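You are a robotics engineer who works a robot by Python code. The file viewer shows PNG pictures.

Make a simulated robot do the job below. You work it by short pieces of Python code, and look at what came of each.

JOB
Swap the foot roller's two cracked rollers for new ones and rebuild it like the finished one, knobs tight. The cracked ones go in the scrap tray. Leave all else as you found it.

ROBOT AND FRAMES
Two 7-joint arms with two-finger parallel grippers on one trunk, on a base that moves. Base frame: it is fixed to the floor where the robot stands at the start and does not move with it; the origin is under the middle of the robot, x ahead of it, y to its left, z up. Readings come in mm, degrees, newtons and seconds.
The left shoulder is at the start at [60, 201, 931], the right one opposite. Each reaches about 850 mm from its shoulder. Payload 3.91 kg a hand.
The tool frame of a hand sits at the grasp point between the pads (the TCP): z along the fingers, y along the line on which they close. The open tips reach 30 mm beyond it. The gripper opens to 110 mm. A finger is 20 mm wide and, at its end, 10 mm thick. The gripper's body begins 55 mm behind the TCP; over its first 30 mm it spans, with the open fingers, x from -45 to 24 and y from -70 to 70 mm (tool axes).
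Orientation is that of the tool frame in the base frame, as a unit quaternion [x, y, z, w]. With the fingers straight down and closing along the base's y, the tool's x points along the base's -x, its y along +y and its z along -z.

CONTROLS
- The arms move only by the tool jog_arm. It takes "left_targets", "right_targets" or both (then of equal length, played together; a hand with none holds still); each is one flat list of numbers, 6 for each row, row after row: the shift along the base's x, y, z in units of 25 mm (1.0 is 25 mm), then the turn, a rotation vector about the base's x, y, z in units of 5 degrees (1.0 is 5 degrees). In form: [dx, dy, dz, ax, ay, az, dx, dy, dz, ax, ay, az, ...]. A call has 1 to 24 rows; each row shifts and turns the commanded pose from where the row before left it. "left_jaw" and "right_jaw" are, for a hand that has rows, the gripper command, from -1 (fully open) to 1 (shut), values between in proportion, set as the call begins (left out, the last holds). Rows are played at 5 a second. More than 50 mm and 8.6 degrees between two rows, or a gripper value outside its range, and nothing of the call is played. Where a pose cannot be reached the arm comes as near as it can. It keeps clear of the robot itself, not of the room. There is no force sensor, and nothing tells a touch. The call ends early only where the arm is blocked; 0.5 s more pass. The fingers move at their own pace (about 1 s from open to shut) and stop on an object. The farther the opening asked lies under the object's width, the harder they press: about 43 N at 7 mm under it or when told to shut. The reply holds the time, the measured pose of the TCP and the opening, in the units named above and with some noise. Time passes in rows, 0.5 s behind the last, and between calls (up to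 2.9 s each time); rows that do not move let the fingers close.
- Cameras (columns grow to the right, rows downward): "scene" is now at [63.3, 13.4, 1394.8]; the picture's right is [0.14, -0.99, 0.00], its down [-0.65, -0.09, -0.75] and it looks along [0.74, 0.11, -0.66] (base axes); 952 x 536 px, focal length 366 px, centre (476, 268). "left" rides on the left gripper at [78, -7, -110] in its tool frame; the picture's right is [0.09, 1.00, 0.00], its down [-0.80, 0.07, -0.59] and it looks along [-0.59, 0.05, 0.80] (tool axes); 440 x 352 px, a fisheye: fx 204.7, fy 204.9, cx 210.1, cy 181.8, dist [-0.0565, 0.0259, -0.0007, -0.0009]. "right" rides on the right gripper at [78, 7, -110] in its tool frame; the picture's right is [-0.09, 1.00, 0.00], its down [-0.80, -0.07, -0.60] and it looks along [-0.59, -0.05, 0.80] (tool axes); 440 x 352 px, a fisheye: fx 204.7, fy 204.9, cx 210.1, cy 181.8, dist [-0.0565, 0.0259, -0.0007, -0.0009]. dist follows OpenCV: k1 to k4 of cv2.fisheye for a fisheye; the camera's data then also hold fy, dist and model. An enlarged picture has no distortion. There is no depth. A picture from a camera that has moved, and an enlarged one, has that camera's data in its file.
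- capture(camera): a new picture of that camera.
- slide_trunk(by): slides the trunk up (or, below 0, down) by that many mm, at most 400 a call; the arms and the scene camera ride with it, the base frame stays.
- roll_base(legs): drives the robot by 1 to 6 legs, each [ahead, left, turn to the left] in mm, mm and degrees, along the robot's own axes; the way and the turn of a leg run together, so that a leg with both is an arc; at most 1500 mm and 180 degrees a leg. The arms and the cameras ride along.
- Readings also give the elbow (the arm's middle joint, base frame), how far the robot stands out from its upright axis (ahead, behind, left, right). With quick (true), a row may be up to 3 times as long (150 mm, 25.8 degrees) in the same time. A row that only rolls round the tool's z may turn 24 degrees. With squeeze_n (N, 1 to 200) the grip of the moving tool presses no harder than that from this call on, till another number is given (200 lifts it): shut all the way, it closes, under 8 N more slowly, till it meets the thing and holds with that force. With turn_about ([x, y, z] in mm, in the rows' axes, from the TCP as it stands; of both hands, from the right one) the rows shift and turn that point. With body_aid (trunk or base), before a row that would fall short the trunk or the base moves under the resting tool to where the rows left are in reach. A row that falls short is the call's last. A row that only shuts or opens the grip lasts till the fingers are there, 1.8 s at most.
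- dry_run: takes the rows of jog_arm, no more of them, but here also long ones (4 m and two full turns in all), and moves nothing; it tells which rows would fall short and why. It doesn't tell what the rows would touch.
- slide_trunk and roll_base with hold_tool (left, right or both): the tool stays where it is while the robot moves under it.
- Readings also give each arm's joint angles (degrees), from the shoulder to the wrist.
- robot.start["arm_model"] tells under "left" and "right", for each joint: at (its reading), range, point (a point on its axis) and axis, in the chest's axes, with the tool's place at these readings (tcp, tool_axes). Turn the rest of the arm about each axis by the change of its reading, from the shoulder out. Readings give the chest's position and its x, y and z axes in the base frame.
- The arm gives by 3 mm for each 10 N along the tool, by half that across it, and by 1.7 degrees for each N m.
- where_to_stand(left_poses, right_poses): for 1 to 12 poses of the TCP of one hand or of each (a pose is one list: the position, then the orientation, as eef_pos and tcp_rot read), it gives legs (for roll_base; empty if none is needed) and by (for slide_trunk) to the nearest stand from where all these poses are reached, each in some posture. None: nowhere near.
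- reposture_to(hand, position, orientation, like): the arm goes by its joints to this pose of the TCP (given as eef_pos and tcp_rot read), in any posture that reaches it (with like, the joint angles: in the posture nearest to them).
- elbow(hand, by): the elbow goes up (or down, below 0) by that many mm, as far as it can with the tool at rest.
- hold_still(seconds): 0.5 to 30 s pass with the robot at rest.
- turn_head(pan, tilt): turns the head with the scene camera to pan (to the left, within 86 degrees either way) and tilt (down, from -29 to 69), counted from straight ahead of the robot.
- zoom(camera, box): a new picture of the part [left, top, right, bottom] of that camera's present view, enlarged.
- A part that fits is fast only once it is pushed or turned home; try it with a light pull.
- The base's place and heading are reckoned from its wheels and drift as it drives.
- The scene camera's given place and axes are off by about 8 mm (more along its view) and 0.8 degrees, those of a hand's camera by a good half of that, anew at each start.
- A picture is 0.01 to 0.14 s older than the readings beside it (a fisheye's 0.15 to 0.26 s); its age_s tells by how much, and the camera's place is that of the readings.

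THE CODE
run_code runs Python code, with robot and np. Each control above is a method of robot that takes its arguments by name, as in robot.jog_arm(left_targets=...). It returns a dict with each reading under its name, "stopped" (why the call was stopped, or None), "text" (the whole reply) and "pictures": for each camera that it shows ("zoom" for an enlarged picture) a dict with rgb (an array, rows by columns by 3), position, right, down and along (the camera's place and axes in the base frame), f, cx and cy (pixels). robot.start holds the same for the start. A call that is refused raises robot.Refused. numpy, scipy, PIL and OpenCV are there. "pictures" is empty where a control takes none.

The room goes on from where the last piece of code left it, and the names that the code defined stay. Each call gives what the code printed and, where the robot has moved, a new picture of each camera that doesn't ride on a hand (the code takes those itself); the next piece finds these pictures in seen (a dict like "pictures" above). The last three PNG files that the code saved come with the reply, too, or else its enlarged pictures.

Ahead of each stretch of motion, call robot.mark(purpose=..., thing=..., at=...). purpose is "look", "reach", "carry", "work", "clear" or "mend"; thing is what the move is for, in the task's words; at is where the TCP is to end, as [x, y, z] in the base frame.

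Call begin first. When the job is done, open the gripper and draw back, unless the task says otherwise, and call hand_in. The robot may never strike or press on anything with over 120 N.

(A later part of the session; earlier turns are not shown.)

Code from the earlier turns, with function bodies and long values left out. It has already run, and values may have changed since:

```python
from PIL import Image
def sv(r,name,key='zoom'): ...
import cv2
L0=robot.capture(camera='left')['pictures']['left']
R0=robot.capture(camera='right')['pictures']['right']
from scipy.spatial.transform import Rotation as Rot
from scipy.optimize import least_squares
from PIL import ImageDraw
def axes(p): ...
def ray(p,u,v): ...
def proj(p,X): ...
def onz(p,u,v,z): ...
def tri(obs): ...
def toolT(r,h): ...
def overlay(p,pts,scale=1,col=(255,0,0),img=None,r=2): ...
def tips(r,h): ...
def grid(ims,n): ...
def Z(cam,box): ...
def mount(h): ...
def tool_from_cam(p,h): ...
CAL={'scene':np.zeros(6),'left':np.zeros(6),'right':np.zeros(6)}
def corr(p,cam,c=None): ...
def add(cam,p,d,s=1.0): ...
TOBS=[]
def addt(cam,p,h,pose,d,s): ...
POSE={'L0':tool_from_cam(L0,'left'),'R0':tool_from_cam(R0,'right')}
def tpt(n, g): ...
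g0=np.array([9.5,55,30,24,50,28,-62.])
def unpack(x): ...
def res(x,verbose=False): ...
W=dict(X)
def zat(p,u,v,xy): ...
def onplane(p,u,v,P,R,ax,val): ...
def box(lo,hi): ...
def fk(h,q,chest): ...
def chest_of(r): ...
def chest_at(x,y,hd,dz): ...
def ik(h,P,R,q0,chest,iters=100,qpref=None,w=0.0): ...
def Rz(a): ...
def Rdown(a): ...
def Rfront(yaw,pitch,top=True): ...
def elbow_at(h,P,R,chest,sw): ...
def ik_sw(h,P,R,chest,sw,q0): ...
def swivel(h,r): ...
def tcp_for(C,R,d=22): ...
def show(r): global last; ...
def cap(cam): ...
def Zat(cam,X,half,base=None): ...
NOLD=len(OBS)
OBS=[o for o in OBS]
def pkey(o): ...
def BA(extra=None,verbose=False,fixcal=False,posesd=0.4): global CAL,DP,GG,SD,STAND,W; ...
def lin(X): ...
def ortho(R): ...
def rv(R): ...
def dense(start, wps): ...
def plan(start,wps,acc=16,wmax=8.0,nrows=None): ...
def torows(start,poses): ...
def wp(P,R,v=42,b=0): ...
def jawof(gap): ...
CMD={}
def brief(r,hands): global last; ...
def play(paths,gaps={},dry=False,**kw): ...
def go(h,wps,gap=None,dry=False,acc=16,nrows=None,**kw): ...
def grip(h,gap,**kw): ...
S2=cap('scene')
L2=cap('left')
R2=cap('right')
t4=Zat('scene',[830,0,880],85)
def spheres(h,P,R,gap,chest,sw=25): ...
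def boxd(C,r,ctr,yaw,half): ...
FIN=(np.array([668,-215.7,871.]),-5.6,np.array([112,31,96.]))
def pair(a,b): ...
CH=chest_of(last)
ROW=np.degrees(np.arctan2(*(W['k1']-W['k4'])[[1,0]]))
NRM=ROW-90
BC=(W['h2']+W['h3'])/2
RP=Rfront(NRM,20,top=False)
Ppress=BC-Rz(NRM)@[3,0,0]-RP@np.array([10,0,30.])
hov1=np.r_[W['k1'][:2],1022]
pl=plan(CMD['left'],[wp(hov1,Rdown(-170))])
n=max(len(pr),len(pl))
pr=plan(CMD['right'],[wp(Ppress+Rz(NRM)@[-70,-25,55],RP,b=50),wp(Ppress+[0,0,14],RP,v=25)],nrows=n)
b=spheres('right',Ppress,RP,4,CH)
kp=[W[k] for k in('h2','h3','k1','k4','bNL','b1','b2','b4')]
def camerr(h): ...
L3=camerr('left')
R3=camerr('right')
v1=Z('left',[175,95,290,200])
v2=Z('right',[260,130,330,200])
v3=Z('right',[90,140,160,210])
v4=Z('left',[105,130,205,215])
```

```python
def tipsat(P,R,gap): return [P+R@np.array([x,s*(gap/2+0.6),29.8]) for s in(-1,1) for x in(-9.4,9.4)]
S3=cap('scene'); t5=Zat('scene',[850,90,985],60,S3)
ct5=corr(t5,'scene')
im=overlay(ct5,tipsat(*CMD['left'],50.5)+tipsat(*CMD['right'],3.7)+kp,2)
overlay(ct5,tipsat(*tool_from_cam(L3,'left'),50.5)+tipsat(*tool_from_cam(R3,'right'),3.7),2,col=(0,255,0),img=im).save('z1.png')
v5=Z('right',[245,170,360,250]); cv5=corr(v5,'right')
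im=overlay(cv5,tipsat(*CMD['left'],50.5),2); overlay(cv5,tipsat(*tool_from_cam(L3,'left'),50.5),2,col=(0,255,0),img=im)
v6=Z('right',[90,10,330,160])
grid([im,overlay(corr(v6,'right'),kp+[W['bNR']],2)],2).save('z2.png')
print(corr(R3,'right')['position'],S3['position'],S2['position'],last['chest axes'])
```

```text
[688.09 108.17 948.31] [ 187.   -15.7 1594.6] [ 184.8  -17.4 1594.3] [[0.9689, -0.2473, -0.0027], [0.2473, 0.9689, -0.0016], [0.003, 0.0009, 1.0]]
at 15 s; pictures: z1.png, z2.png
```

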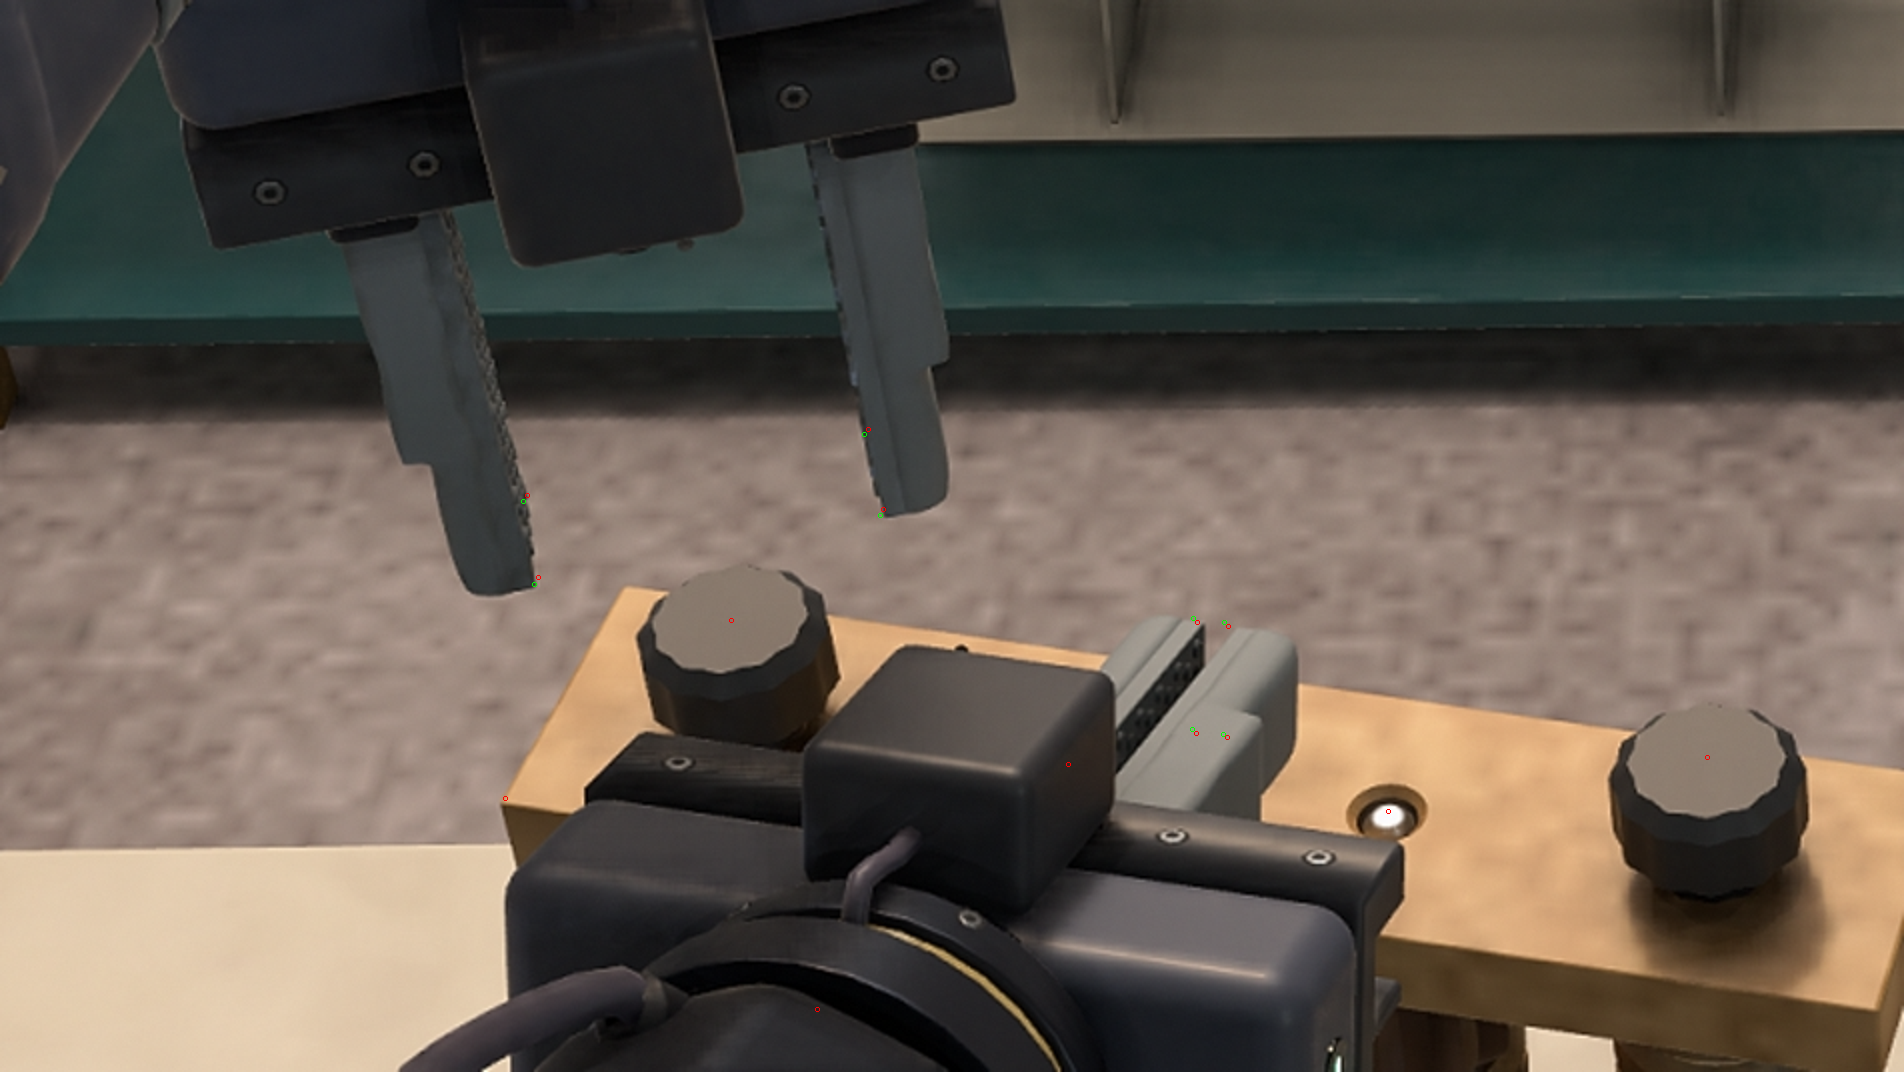

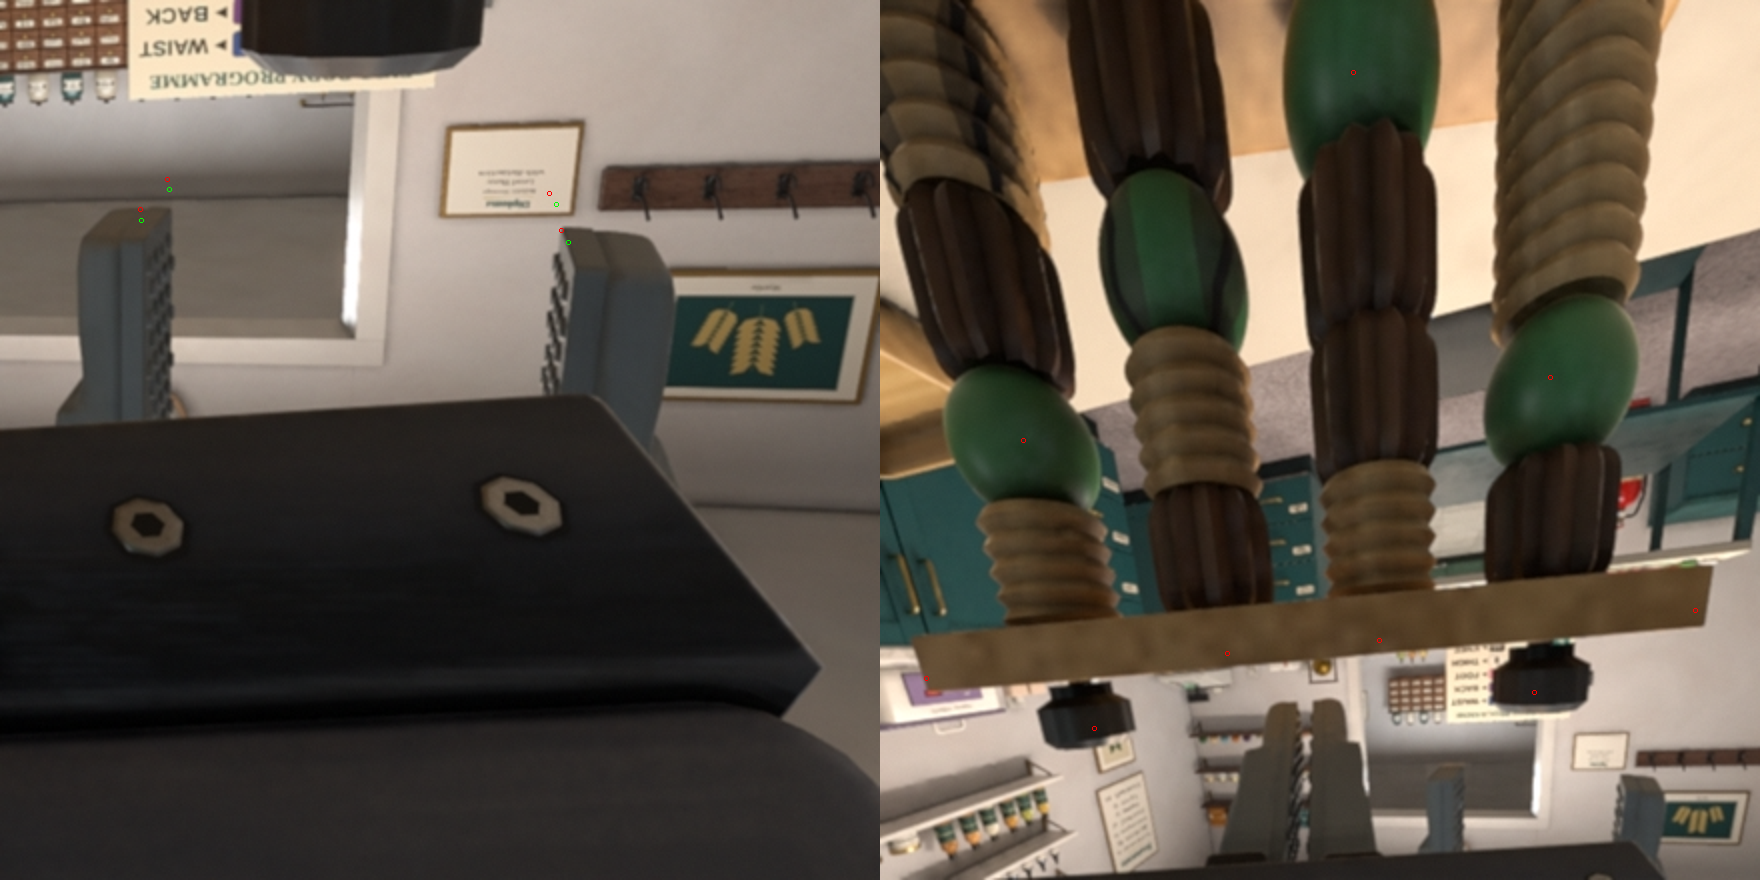

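```python
def tpt(n,g,gap=110.1):
    if n[0] in 'pm': return np.array([g[0]*(1 if n[1]=='n' else -1),(g[1]-(110.1-gap)/2)*(1 if n[0]=='p' else -1),g[2]])
    return np.array([g[3]*(-1 if n[0]=='b' else 1),{'1':g[4],'2':g[5],'3':-g[5],'4':-g[4]}[n[1]],g[6]])
HP={'L0':(L0,'left',110.1),'R0':(R0,'right',110.1),'L3':(L3,'left',50.5),'R3':(R3,'right',3.7)}
for k,(p,h,gp) in HP.items(): POSE[k]=tool_from_cam(p,h)
H2=lambda d,ox=0,oy=0:{k:((u-ox)/2,(v-oy)/2) for k,(u,v) in d.items()}
add('left',v1,H2({'k1':(282,449),'h3':(817,707),'bFL':(176,82)}),1.5)
add('left',v4,H2({'bNL':(1499,172),'rhole':(1061,285)},880),1.5)
add('scene',t5,H2({'k1':(729,619),'k4':(1708,760),'h3':(1387,811),'bNL':(501,804),'bFL':(626,587)}),1.2)
add('right',v6,H2({'bNL':(1704,625),'bNR':(928,690)},880),1.0); add('right',v6,H2({'b1':(1561,382),'b4':(1022,443)},880),2)
add('right',v2,H2({'k1':(499,329)}),5); add('right',v3,H2({'k4':(328,366)}),5)
addt('scene',t5,'left','L3',H2({'mf':(533,588),'pf':(885,517),'b4':(269,191),'b3':(424,163),'b2':(793,96),'b1':(942,69)}),1.5)
addt('scene',t5,'right','R3',H2({'b1':(678,762),'b3':(1171,835),'b4':(1319,857)}),1.5)
addt('right',v5,'left','L3',H2({'pn':(172,208),'mn':(563,228)}),2.5)
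def BA(extra=None,verbose=False,posesd=1.0,rotsd=.08):
    global CAL,W,SD,GG,STAND,DP
    names=sorted({o[2] for o in OBS if sum(pkey(p)!=pkey(o) and p[2]==o[2] for p in OBS)>0})
    ob=[(i<NOLD,o) for i,o in enumerate(OBS) if o[2] in names]
    keys=sorted({pkey(o) for _,o in ob}|{pkey(o) for o in TOBS}|{pkey((h,p)) for p,h,_ in HP.values()}); ki={k:i for i,k in enumerate(keys)}; ni={n:i for i,n in enumerate(names)}
    ci={'scene':0,'left':1,'right':2}
    def norm(p,u,v):
        _,d=ray(p,u,v); c=axes(p)@d; return c/np.linalg.norm(c)
    al=[(o[0],o[1],o[3],o[4],o[5]) for _,o in ob]+[(o[0],o[1],o[5],o[6],o[7]) for o in TOBS]; no=len(ob)
    D=np.array([norm(o[1],o[2],o[3]) for o in al]); Aa=np.array([axes(o[1]) for o in al]); Pp=np.array([o[1]['position'] for o in al])
    Sg=np.array([o[4]/o[1]['f']*d[2] for o,d in zip(al,D)]); old=np.array([a for a,_ in ob]); C=np.array([ci[o[0]] for o in al]); K=np.array([ki[pkey(o)] for o in al]); N=np.array([ni[o[2]] for _,o in ob])
    TK=np.array([ki[pkey((HP[o[3]][1],HP[o[3]][0]))] for o in TOBS]); TP=np.array([POSE[o[3]][0] for o in TOBS]); TR=np.array([POSE[o[3]][1] for o in TOBS]); TC=np.array([HP[o[3]][0]['position'] for o in TOBS])
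    E1=np.cross(D,[0,1,0]);E1/=np.linalg.norm(E1,axis=1)[:,None];E2=np.cross(D,E1); nn=len(names);nk=len(keys)
    def un(x): return x[:18].reshape(3,6),x[18:25],x[25:28],x[28:28+3*nn].reshape(-1,3),x[28+3*nn:].reshape(-1,6)
    def f(x):
        c,g,s,Xs,dp=un(x); Xw=Xs[N].copy()
        Xw[old]=(Xw[old]-[700,0,0])@Rz(s[2]).T+[700+s[0],s[1],0]
        Xt=TP+np.einsum('nij,nj->ni',TR,np.array([tpt(o[4],g,HP[o[3]][2]) for o in TOBS]))
        Xt=TC+dp[TK,:3]+Rot.from_rotvec(np.radians(dp[TK,3:])).apply(Xt-TC)
        v=Rot.from_rotvec(np.radians(dp[K,3:])).inv().apply(np.vstack([Xw,Xt])-Pp-dp[K,:3])
        v=np.einsum('nij,nj->ni',Aa,v)-c[C,:3]
        v=Rot.from_rotvec(np.radians(c[C,3:])).inv().apply(v); v/=np.linalg.norm(v,axis=1)[:,None]
        Xd={n:Xs[i] for n,i in ni.items()}
        out=[np.c_[(v*E1).sum(1)/Sg,(v*E2).sum(1)/Sg].ravel(),c[0]/[5,5,8,.6,.6,.6],c[1]/[3,3,5,.35,.35,.35],c[2]/[3,3,5,.35,.35,.35],(g-g0)/[1,.7,.7,3,10,10,10],s/[10,10,1],(dp/([posesd]*3+[rotsd]*3)).ravel(),
          [(Xd['tNR'][2]-Xd['tNL'][2])/1.0]+[(Xd[k][2]-Xd['sLn'][2])/.5 for k in('sLf','sRn','sRf')]+list((Xd['ghole']-Xd['gball'])[:2]/.7),
          [(Xd[k][2]-Xd['h2'][2])/.4 for k in('h3','frod2','frod3','fbarNR','fbarNL','bNL','bNR','bFR','bFL')]+[(Xd[k][2]-Xd['k1'][2])/.4 for k in('k4','fknob')]]
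        if extra: out.append(extra(Xd))
        return np.concatenate(out)
    Xi=np.array([W[n] if n in W else tri([(corr(o[1],o[0]),o[3],o[4]) for o in OBS if o[2]==n])[0] for n in names])
    x0=np.r_[CAL['scene'],CAL['left'],CAL['right'],GG,STAND,Xi.ravel(),np.zeros(6*nk)]
    s=least_squares(f,x0,loss='soft_l1',f_scale=1.5,x_scale='jac',max_nfev=40)
    c,g,STAND,Xs,dp=un(s.x); sd=np.sqrt(np.diag(np.linalg.inv(s.jac.T@s.jac))); sc,sg_,ss,sX,_=un(sd)
    CAL={'scene':c[0],'left':c[1],'right':c[2]}; GG=g; SD={n:sX[i] for n,i in ni.items()}; W.update({n:Xs[i] for n,i in ni.items()}); DP={k:dp[i] for k,i in ki.items()}
    print('chi2',round(2*s.cost,1),'dof',len(s.fun)-len(x0),'stand',STAND); print(c,'\n',sc); print(g)
    e=s.fun[:2*len(al)].reshape(-1,2); lab=[o[2] for _,o in ob]+['T'+o[3]+o[4] for o in TOBS]
    for o,l,ee in zip(al,lab,e):
        if np.abs(ee).max()>2.5 or verbose: print(' res',o[0],l,ee)
    return names
nm=BA(lin)
for k,v in DP.items(): print(k[0],np.array(k[1:]),v)
for n in ('k1','k4','h2','h3','bNL','bFL','bNR','bFR','b1','b2','b4','rhole','gball','sLn'): print(n,W[n],SD[n])
```

```text
chi2 99.8 dof 272 stand [-1.65  1.67  0.03]
[[ 0.37 -5.71 -0.23  0.59 -0.02  0.38]
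 [-1.44 -3.1   5.79 -0.21 -0.36 -0.16]
 [ 3.68 -1.06  6.98  0.25  0.22 -0.  ]] 
 [[1.16 1.39 1.49 0.11 0.09 0.08]
 [0.18 0.49 0.66 0.12 0.08 0.08]
 [0.18 0.48 0.66 0.12 0.08 0.07]]
[  9.44  55.86  29.91  23.35  45.91  25.14 -64.06]
 res scene fknob [-1.3   3.26]
left [ 357.3  269.6 1200.7] [-1.    0.12  0.28 -0.02 -0.01 -0.01]
left [ 532.4  157.3 1201.1] [-0.42  0.38  0.29  0.    0.01  0.03]
left [ 926.9  147.4 1133.2] [-0.56  0.06  0.38 -0.    0.02  0.  ]
right [ 336.3 -152.6 1244.1] [ 1.22 -0.24  0.33 -0.02 -0.01 -0.02]
right [ 408.3 -246.9 1245. ] [-0.17  0.56 -0.15  0.04  0.01 -0.03]
right [679.9 107.1 946.8] [ 1.12 -0.91 -2.19 -0.01  0.02 -0.01]
scene [  63.3   13.4 1394.8] [-0.1   0.1   0.37  0.    0.01 -0.01]
scene [ 184.3  -17.3 1394.8] [-0.09 -0.36  0.24 -0.01 -0.    0.02]
scene [ 184.8  -17.4 1594.3] [ 0.08  0.13 -0.2   0.01 -0.01  0.  ]
scene [ 187.   -15.7 1594.6] [ 0.19  0.07 -0.26  0.01  0.   -0.02]
k1 [852.16 126.68 969.34] [0.86 0.69 0.98]
k4 [804.6  -21.81 969.47] [0.88 0.66 1.01]
h2 [836.43  77.35 946.97] [0.85 0.67 0.97]
h3 [820.58  27.86 947.06] [0.82 0.64 1.  ]
bNL [838.6  164.19 946.96] [0.86 0.72 0.97]
bFL [885.19 148.87 946.94] [0.9  0.75 1.02]
bNR [772.61 -44.93 946.75] [0.95 0.74 1.01]
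bFR [818.52 -59.26 946.96] [1.17 0.75 1.05]
b1 [852.67 127.05 878.71] [2.87 0.87 2.22]
b2 [835.79  77.55 812.51] [2.3  0.79 2.41]
b4 [804.59 -21.65 879.38] [1.39 0.76 1.51]
rhole [724.34 265.77 817.42] [0.85 0.89 1.29]
gball [510.15 260.23 801.24] [0.93 0.95 1.36]
sLn [469.71 170.36 790.18] [0.91 0.85 1.19]
at 15 s; pictures: none, as the robot has not moved
```

```python
ROW=np.degrees(np.arctan2(*(W['k1']-W['k4'])[[1,0]])); NRM=ROW-90; print(ROW)
Pp=CMD['right'][0].copy(); Pp[2]=962
pr=plan(CMD['right'],[wp(Pp,CMD['right'][1],v=4)],acc=4)
pl=plan(CMD['left'],[wp([855.0,126.3,980.8],CMD['left'][1],v=14)],acc=6)
print(len(pr),len(pl))
play({'left':pl,'right':pr})
L4=camerr('left');R4=camerr('right')
def toolray(h,p,u,v):
    P,R=tool_from_cam(p,h); o,d=ray(corr(p,h),u,v); return R.T@(o-P),R.T@d
def toolproj(h,p,pts):
    P,R=tool_from_cam(p,h); return [P+R@np.array(q,float) for q in pts]
def circ(c,r,n=24): return [np.array(c,float)+r*np.array([np.cos(a),np.sin(a),0]) for a in np.linspace(0,2*np.pi,n,endpoint=False)]
v1=Z('left',[150,110,290,230]); v2=Z('right',[255,140,345,220]); v3=Z('right',[85,150,165,230]); v4=Z('right',[170,135,260,215])
REF={'k1':v2,'k4':v3}
grid([overlay(corr(v1,'left'),toolproj('left',v1,circ([0,0,12.7],12)+[[0,0,12.7]]),1.5,r=1),overlay(v4,[],1.5),overlay(v2,[],1.5),overlay(v3,[],1.5)],2).save('z1.png')
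```

```text
72.2425851836188
5 5
t=16.0 left pos [851.4 125.9 980.4] err [-3.6 -0.4 -0.4] roterr [-0.11 -0.01  0.1 ] gap 50.5 q [13, 67, 20, 32, -38, 82, -156] elb [547, 202, 1233] chestz 1131.6
t=16.0 right pos [803.5  61.1 967. ] err [-0.5   0.66  5.  ] roterr [-0.03 -0.3  -0.07] gap 3.7 q [-52, 94, -18, 44, -86, 46, 115] elb [391, -28, 1200] chestz 1131.6
left cam-cmd [-2.43  0.44  1.17] [-0.13 -0.13  0.05]
right cam-cmd [-1.89  0.79  7.04] [ 0.01 -0.36 -0.12]
at 16 s; pictures: scene, z1.png
```

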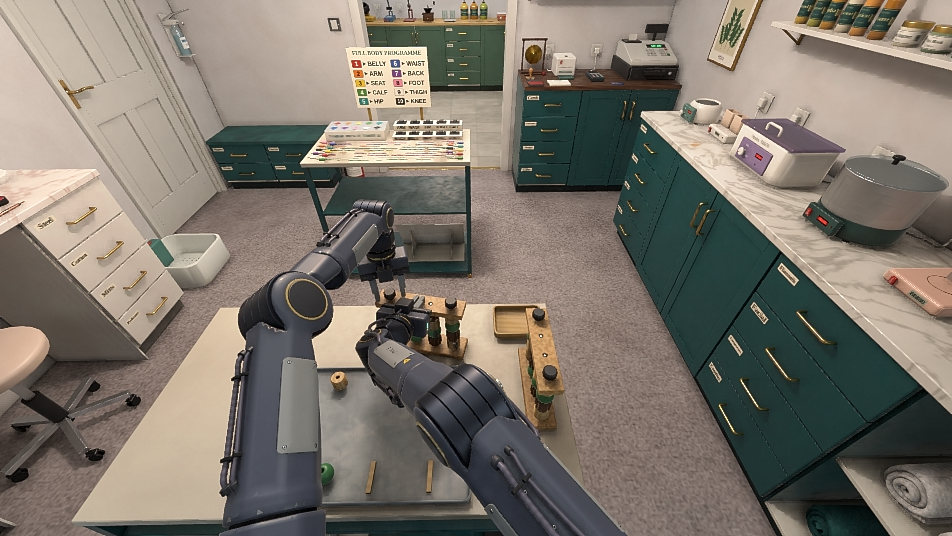

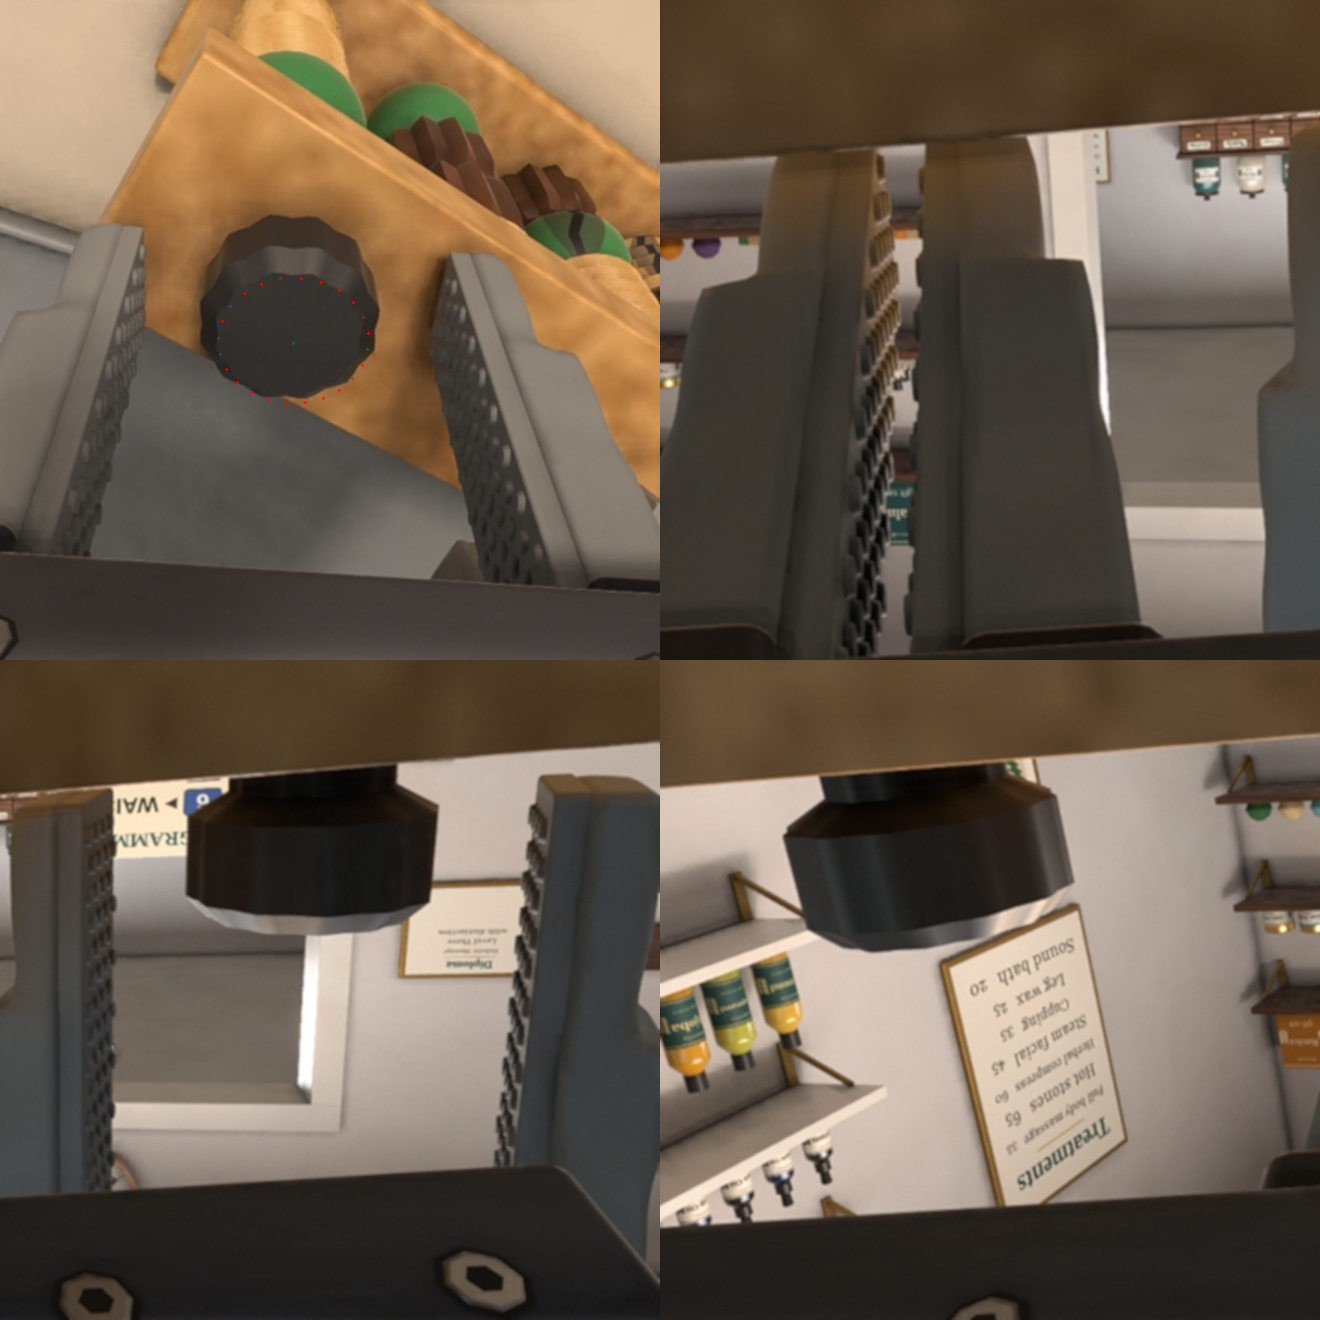

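```python
def rollpath(h,ang,w=22,acc=8,wend=None):
    P,R=CMD[h]; A=abs(ang); n=1
    while True:
        prof=np.array([min(w,acc*(i+1),(wend or acc)*(n-i)) for i in range(n)],float)
        if prof.sum()>=A: break
        n+=1
    cs=np.cumsum(prof*A/prof.sum())*np.sign(ang)
    return [(P.copy(),Rz(a)@R) for a in cs]
def roll(h,ang,gap=None,w=22,acc=8,wend=None,**kw): return play({h:rollpath(h,ang,w,acc,wend)},{} if gap is None else {h:gap},**kw)
def side(name='z1.png',k='k1',extra=[]):
    a=Z('right',[255,140,345,220] if k=='k1' else [85,150,165,230]); b=Z('left',[130,90,310,240]); c=Z('right',[60,20,380,240])
    grid([overlay(a,[]),overlay(b,[]),overlay(c,[])]+extra,3).save(name); return a,b,c
ref0=side()
robot.mark(purpose='work',thing='unscrew the left knob',at=[852,126,982])
grip('left',0,squeeze_n=45)
camerr('left')
roll('left',45,w=12,acc=5)
camerr('left');camerr('right')
a=side('z2.png')
```

```text
t=17.2 left pos [851.2 125.5 981.5] err [-3.8 -0.8  0.7] roterr [-0.1  -0.12 -0.02] gap 28.9 q [13, 67, 20, 32, -38, 82, -156] elb [547, 199, 1232] chestz 1130.6
left cam-cmd [-1.92 -1.   -0.51] [-0.08 -0.03  0.09]
t=18.8 left pos [852.6 125.1 981.6] err [-2.4 -1.2  0.8] roterr [ 0.26  0.   -0.33] gap 28.8 q [12, 67, 14, 31, -34, 82, -113] elb [549, 191, 1230] chestz 1130.6
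left cam-cmd [-1.66 -0.04  0.53] [-0.08  0.19 -0.33]
right cam-cmd [-1.72  1.04  7.  ] [-0.02 -0.43 -0.1 ]
at 19 s; pictures: scene, z1.png, z2.png
```

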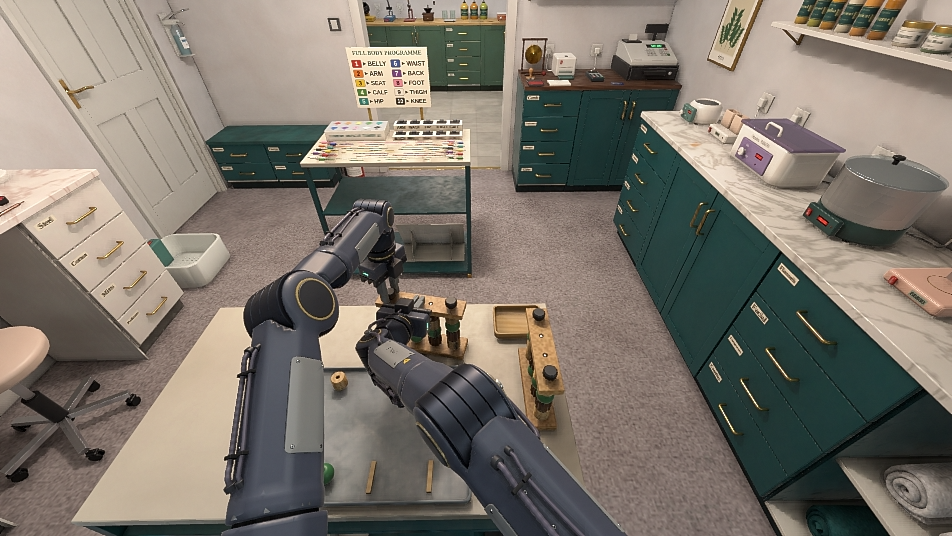

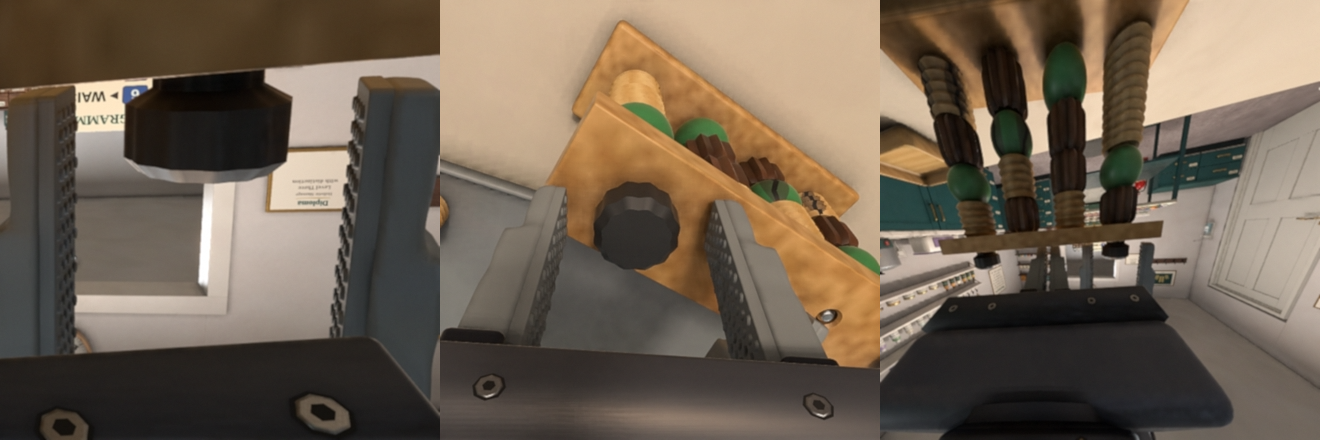

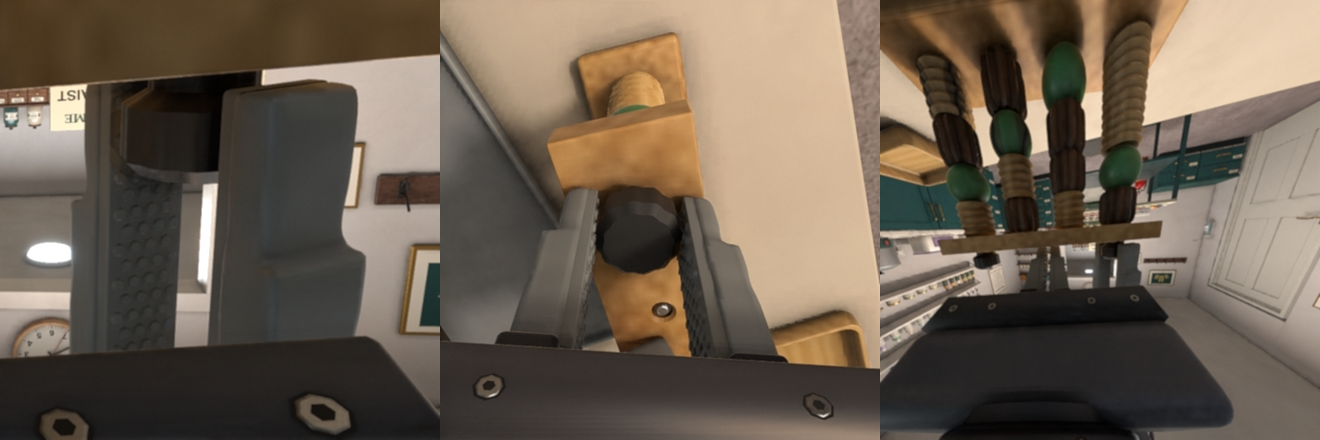

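```python
def topview(h,p,z,half=22,n=440,frame='tool',ctr=(0,0),gain=2.2):
    # resample a hand picture on a plane of the tool (z) or of the world
    xs=np.linspace(-half,half,n); U,V=np.meshgrid(xs,xs)
    if frame=='tool':
        P,R=tool_from_cam(p,h); Q=P+np.c_[ctr[0]-V.ravel(),ctr[1]+U.ravel(),np.full(n*n,z)]@R.T
    else: Q=np.c_[ctr[0]-V.ravel(),ctr[1]-U.ravel(),np.full(n*n,z)]
    uv=proj(corr(p,h),Q).astype(np.float32)-0.5
    im=cv2.remap(p['rgb'],uv[:,0].reshape(n,n),uv[:,1].reshape(n,n),cv2.INTER_CUBIC)
    im=Image.fromarray(np.clip(im*float(gain),0,255).astype(np.uint8)); d=ImageDraw.Draw(im); c=(n-1)/2
    d.line([c-6,c,c+6,c],fill=(255,0,0)); d.line([c,c-6,c,c+6],fill=(255,0,0)); return im
w1=Z('left',[170,130,260,220])
grid([topview('left',v1,13),topview('left',w1,13)],2).save('z1.png')
```

```text
at 19 s; pictures: z1.png
```

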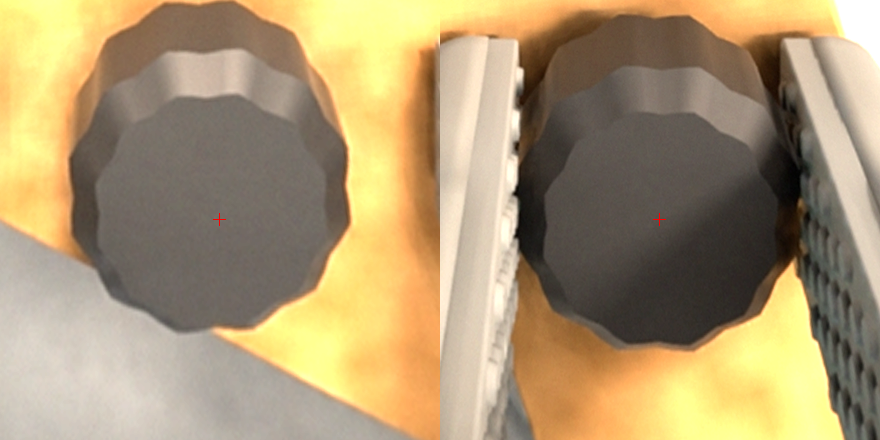

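```python
roll('left',275)
La=camerr('left');camerr('right')
w1=Z('left',[170,130,260,220])
a=side('z2.png',extra=[topview('left',w1,13),overlay(ref0[0],[])])
```

```text
t=22.2 left pos [853.6 126.7 982.4] err [-1.4  0.4  1.6] roterr [ 0.11 -0.03  0.34] gap 28.8 q [3, 67, -18, 31, -3, 79, 155] elb [543, 148, 1246] chestz 1130.3
left cam-cmd [-1.63  0.34  1.98] [0.14 0.08 0.22]
right cam-cmd [-1.83  1.13  7.  ] [-0.03 -0.42 -0.11]
at 22 s; pictures: scene, z2.png
```

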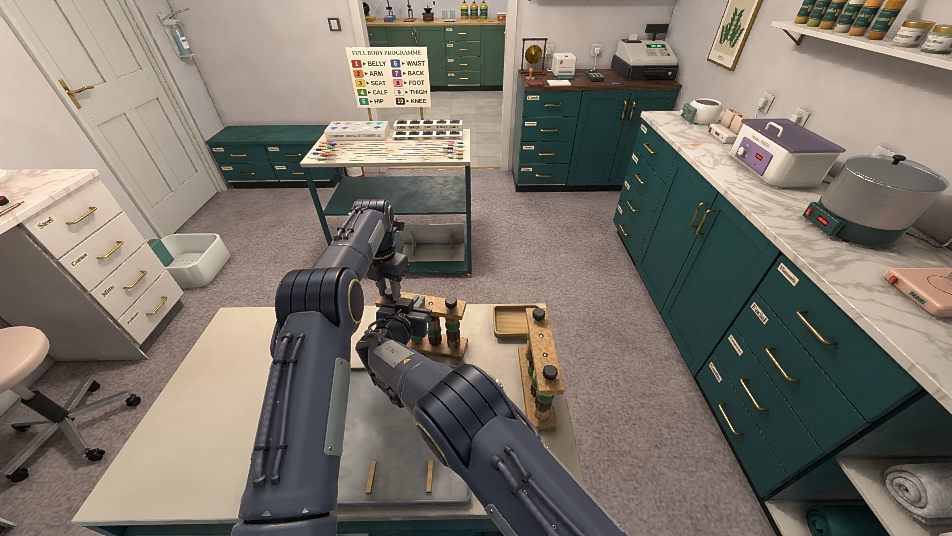

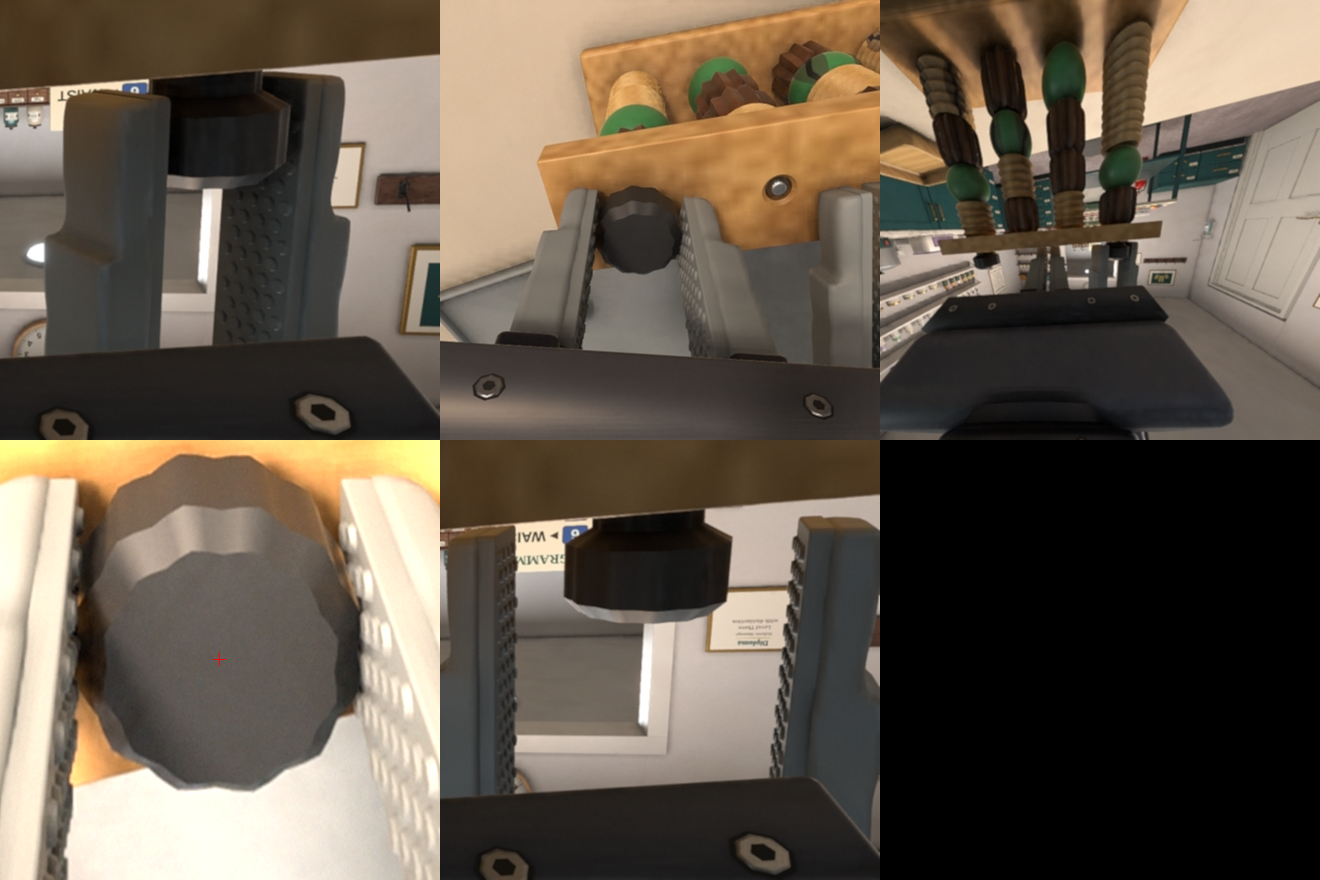

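```python
def shift(h,d,v=8,acc=8,gap=None,**kw): return go(h,[wp(CMD[h][0]+np.array(d,float),CMD[h][1],v=v)],gap=gap,acc=acc,**kw)
shift('left',[0,0,4])
camerr('left');camerr('right')
a2=side('z2.png')
```

```text
t=22.8 left pos [853.5 125.1 983.3] err [-1.5 -1.2 -1.5] roterr [ 0.22 -0.06  0.2 ] gap 28.8 q [3, 67, -18, 31, -3, 79, 155] elb [545, 147, 1247] chestz 1130.2
left cam-cmd [ 0.4   0.09 -3.59] [0.12 0.04 0.14]
right cam-cmd [-0.56  1.33  5.91] [-0.1  -0.35 -0.08]
at 23 s; pictures: scene, z2.png
```

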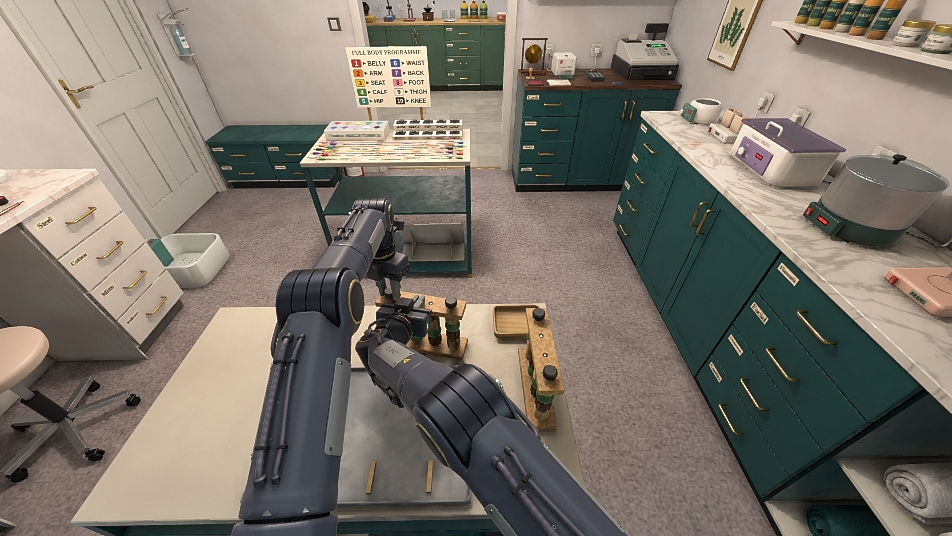

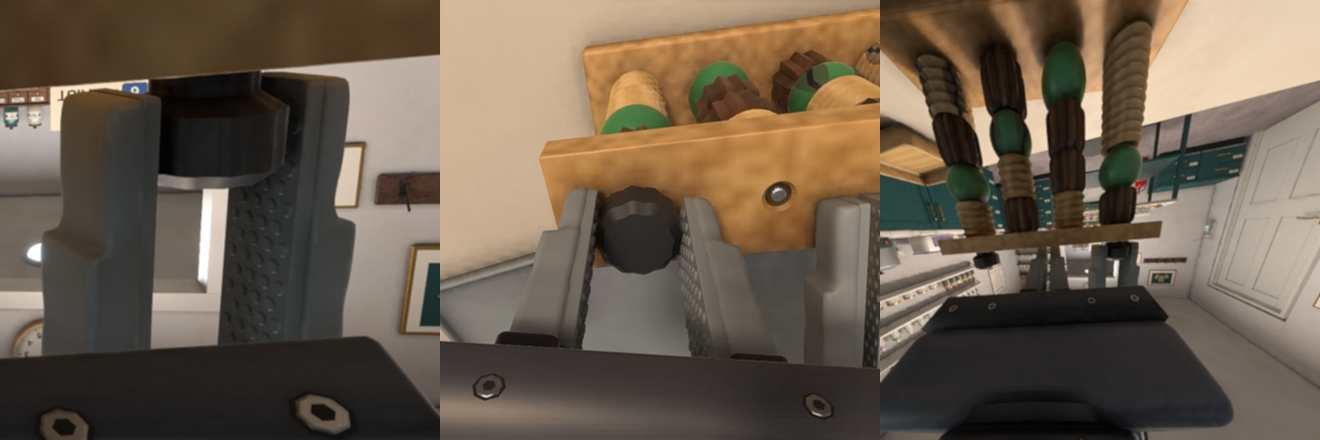

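```python
def seq(h,*parts):
    # parts: ('hold',n) ('shift',d,v) ('roll',ang,kw) ('wps',list,acc)
    keep=CMD[h]; out=[]
    for p in parts:
        if p[0]=='hold': q=[CMD[h]]*p[1]
        elif p[0]=='shift': q=plan(CMD[h],[wp(CMD[h][0]+np.array(p[1],float),CMD[h][1],v=p[2])],acc=12)
        elif p[0]=='roll': q=rollpath(h,p[1],**(p[2] if len(p)>2 else {}))
        elif p[0]=='wps': q=plan(CMD[h],p[1],acc=p[2] if len(p)>2 else 16)
        out+=q; CMD[h]=out[-1]
    CMD[h]=keep; return out
def do(h,*parts,gap=None,**kw): return play({h:seq(h,*parts)},{} if gap is None else {h:gap},**kw)
do('left',('hold',1),('shift',[0,0,-2.5],8),('roll',-330,dict(w=23.5,acc=10)),gap=42)
do('left',('hold',1),('shift',[0,0,3.5],8),('roll',330,dict(w=23.5,acc=8)),('hold',1),gap=0)
camerr('left');camerr('right')
a3=side('z2.png')
```

```text
t=27.3 left pos [852.1 126.7 984.2] err [-2.9  0.4  1.9] roterr [-0.23  0.   -0.23] gap 42.4 q [13, 67, 20, 31, -38, 83, -167] elb [548, 198, 1227] chestz 1130.2
t=32.0 left pos [852.5 126.3 984.7] err [-2.5  0.  -1.1] roterr [-0.14 -0.08 -0.02] gap 28.8 q [4, 67, -17, 32, -4, 79, 155] elb [542, 150, 1252] chestz 1130.7
left cam-cmd [-1.2   0.8  -1.47] [-0.13 -0.08 -0.01]
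right cam-cmd [-0.84  1.56  5.88] [-0.1  -0.34 -0.07]
at 32 s; pictures: scene, z2.png
```

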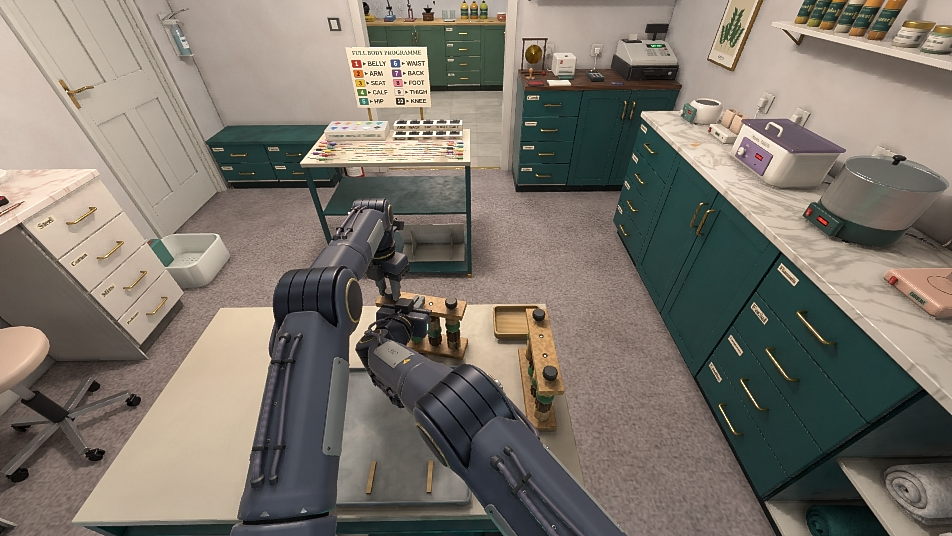

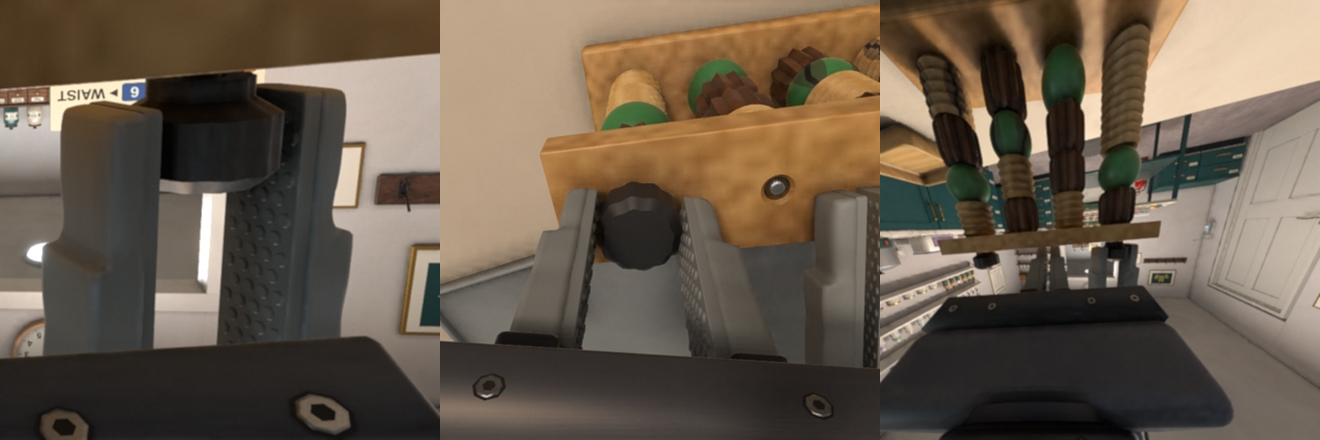

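```python
w2=Z('right',[275,145,320,185]); w1=Z('left',[170,130,260,220])
def warp_to(src,dst):
    n=dst['rgb'].shape; U,V=np.meshgrid(np.arange(n[1])+.5,np.arange(n[0])+.5)
    x=(U-dst['cx'])/dst['f']*src['f']+src['cx']-.5; y=(V-dst['cy'])/dst['f']*src['f']+src['cy']-.5
    return cv2.remap(src['rgb'],x.astype(np.float32),y.astype(np.float32),cv2.INTER_CUBIC)
def br(a,g=0.55): return Image.fromarray((255*(np.asarray(a)/255.)**g).astype(np.uint8))
grid([br(warp_to(ref0[0],w2)),br(warp_to(a2[0],w2)),br(w2['rgb']),topview('left',w1,13)],2).save('z1.png')
print(w2['f'],np.dot(W['k1']-corr(w2,'right')['position'],w2['along']))
```

```text
1547.0 150.2873132452095
at 32 s; pictures: z1.png
```

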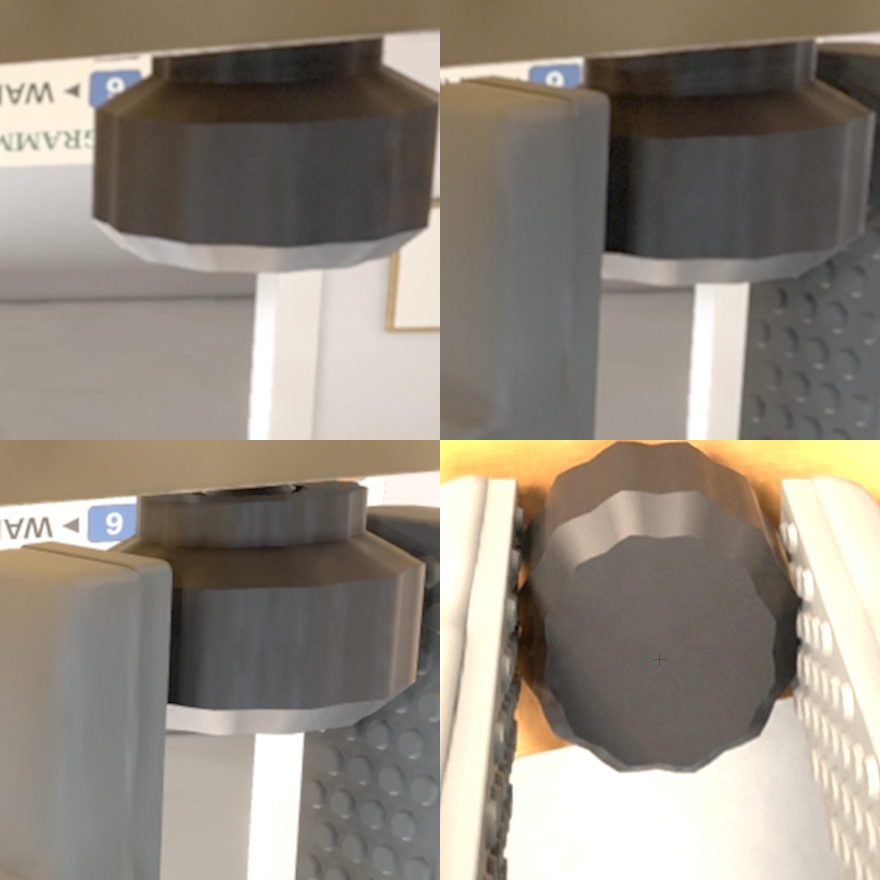

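```python
do('left',('hold',1),('shift',[0,0,-2.7],8),('roll',-330,dict(w=23.5,acc=10,wend=6)),gap=42)
camerr('left'); w0=Z('left',[170,130,260,220]); w0r=Z('right',[275,145,320,185])
do('left',('hold',1),('shift',[0,0,3.7],8),('roll',330,dict(w=23.5,acc=8)),('hold',1),gap=0)
camerr('left');camerr('right')
w3=Z('right',[275,145,320,185]); w1=Z('left',[170,130,260,220])
grid([br(w0r['rgb']),br(w3['rgb']),topview('left',w0,13),topview('left',w1,13)],4).save('z1.png')
```

```text
t=36.7 left pos [850.8 126.5 984.1] err [-4.2  0.2  1. ] roterr [-0.11  0.11  0.  ] gap 41.7 q [13, 67, 20, 31, -39, 83, -166] elb [549, 198, 1232] chestz 1132.7
left cam-cmd [-2.45 -1.53  1.24] [-0.13  0.24 -0.01]
t=41.5 left pos [853.2 125.7 986. ] err [-1.8 -0.6 -0.8] roterr [ 0.03  0.11 -0.13] gap 28.6 q [4, 67, -17, 31, -4, 80, 155] elb [543, 151, 1249] chestz 1129.9
left cam-cmd [ 0.02  0.82 -0.79] [-0.1   0.14 -0.23]
right cam-cmd [-1.95 -0.53  5.3 ] [-0.03 -0.33 -0.09]
at 42 s; pictures: scene, z1.png
```

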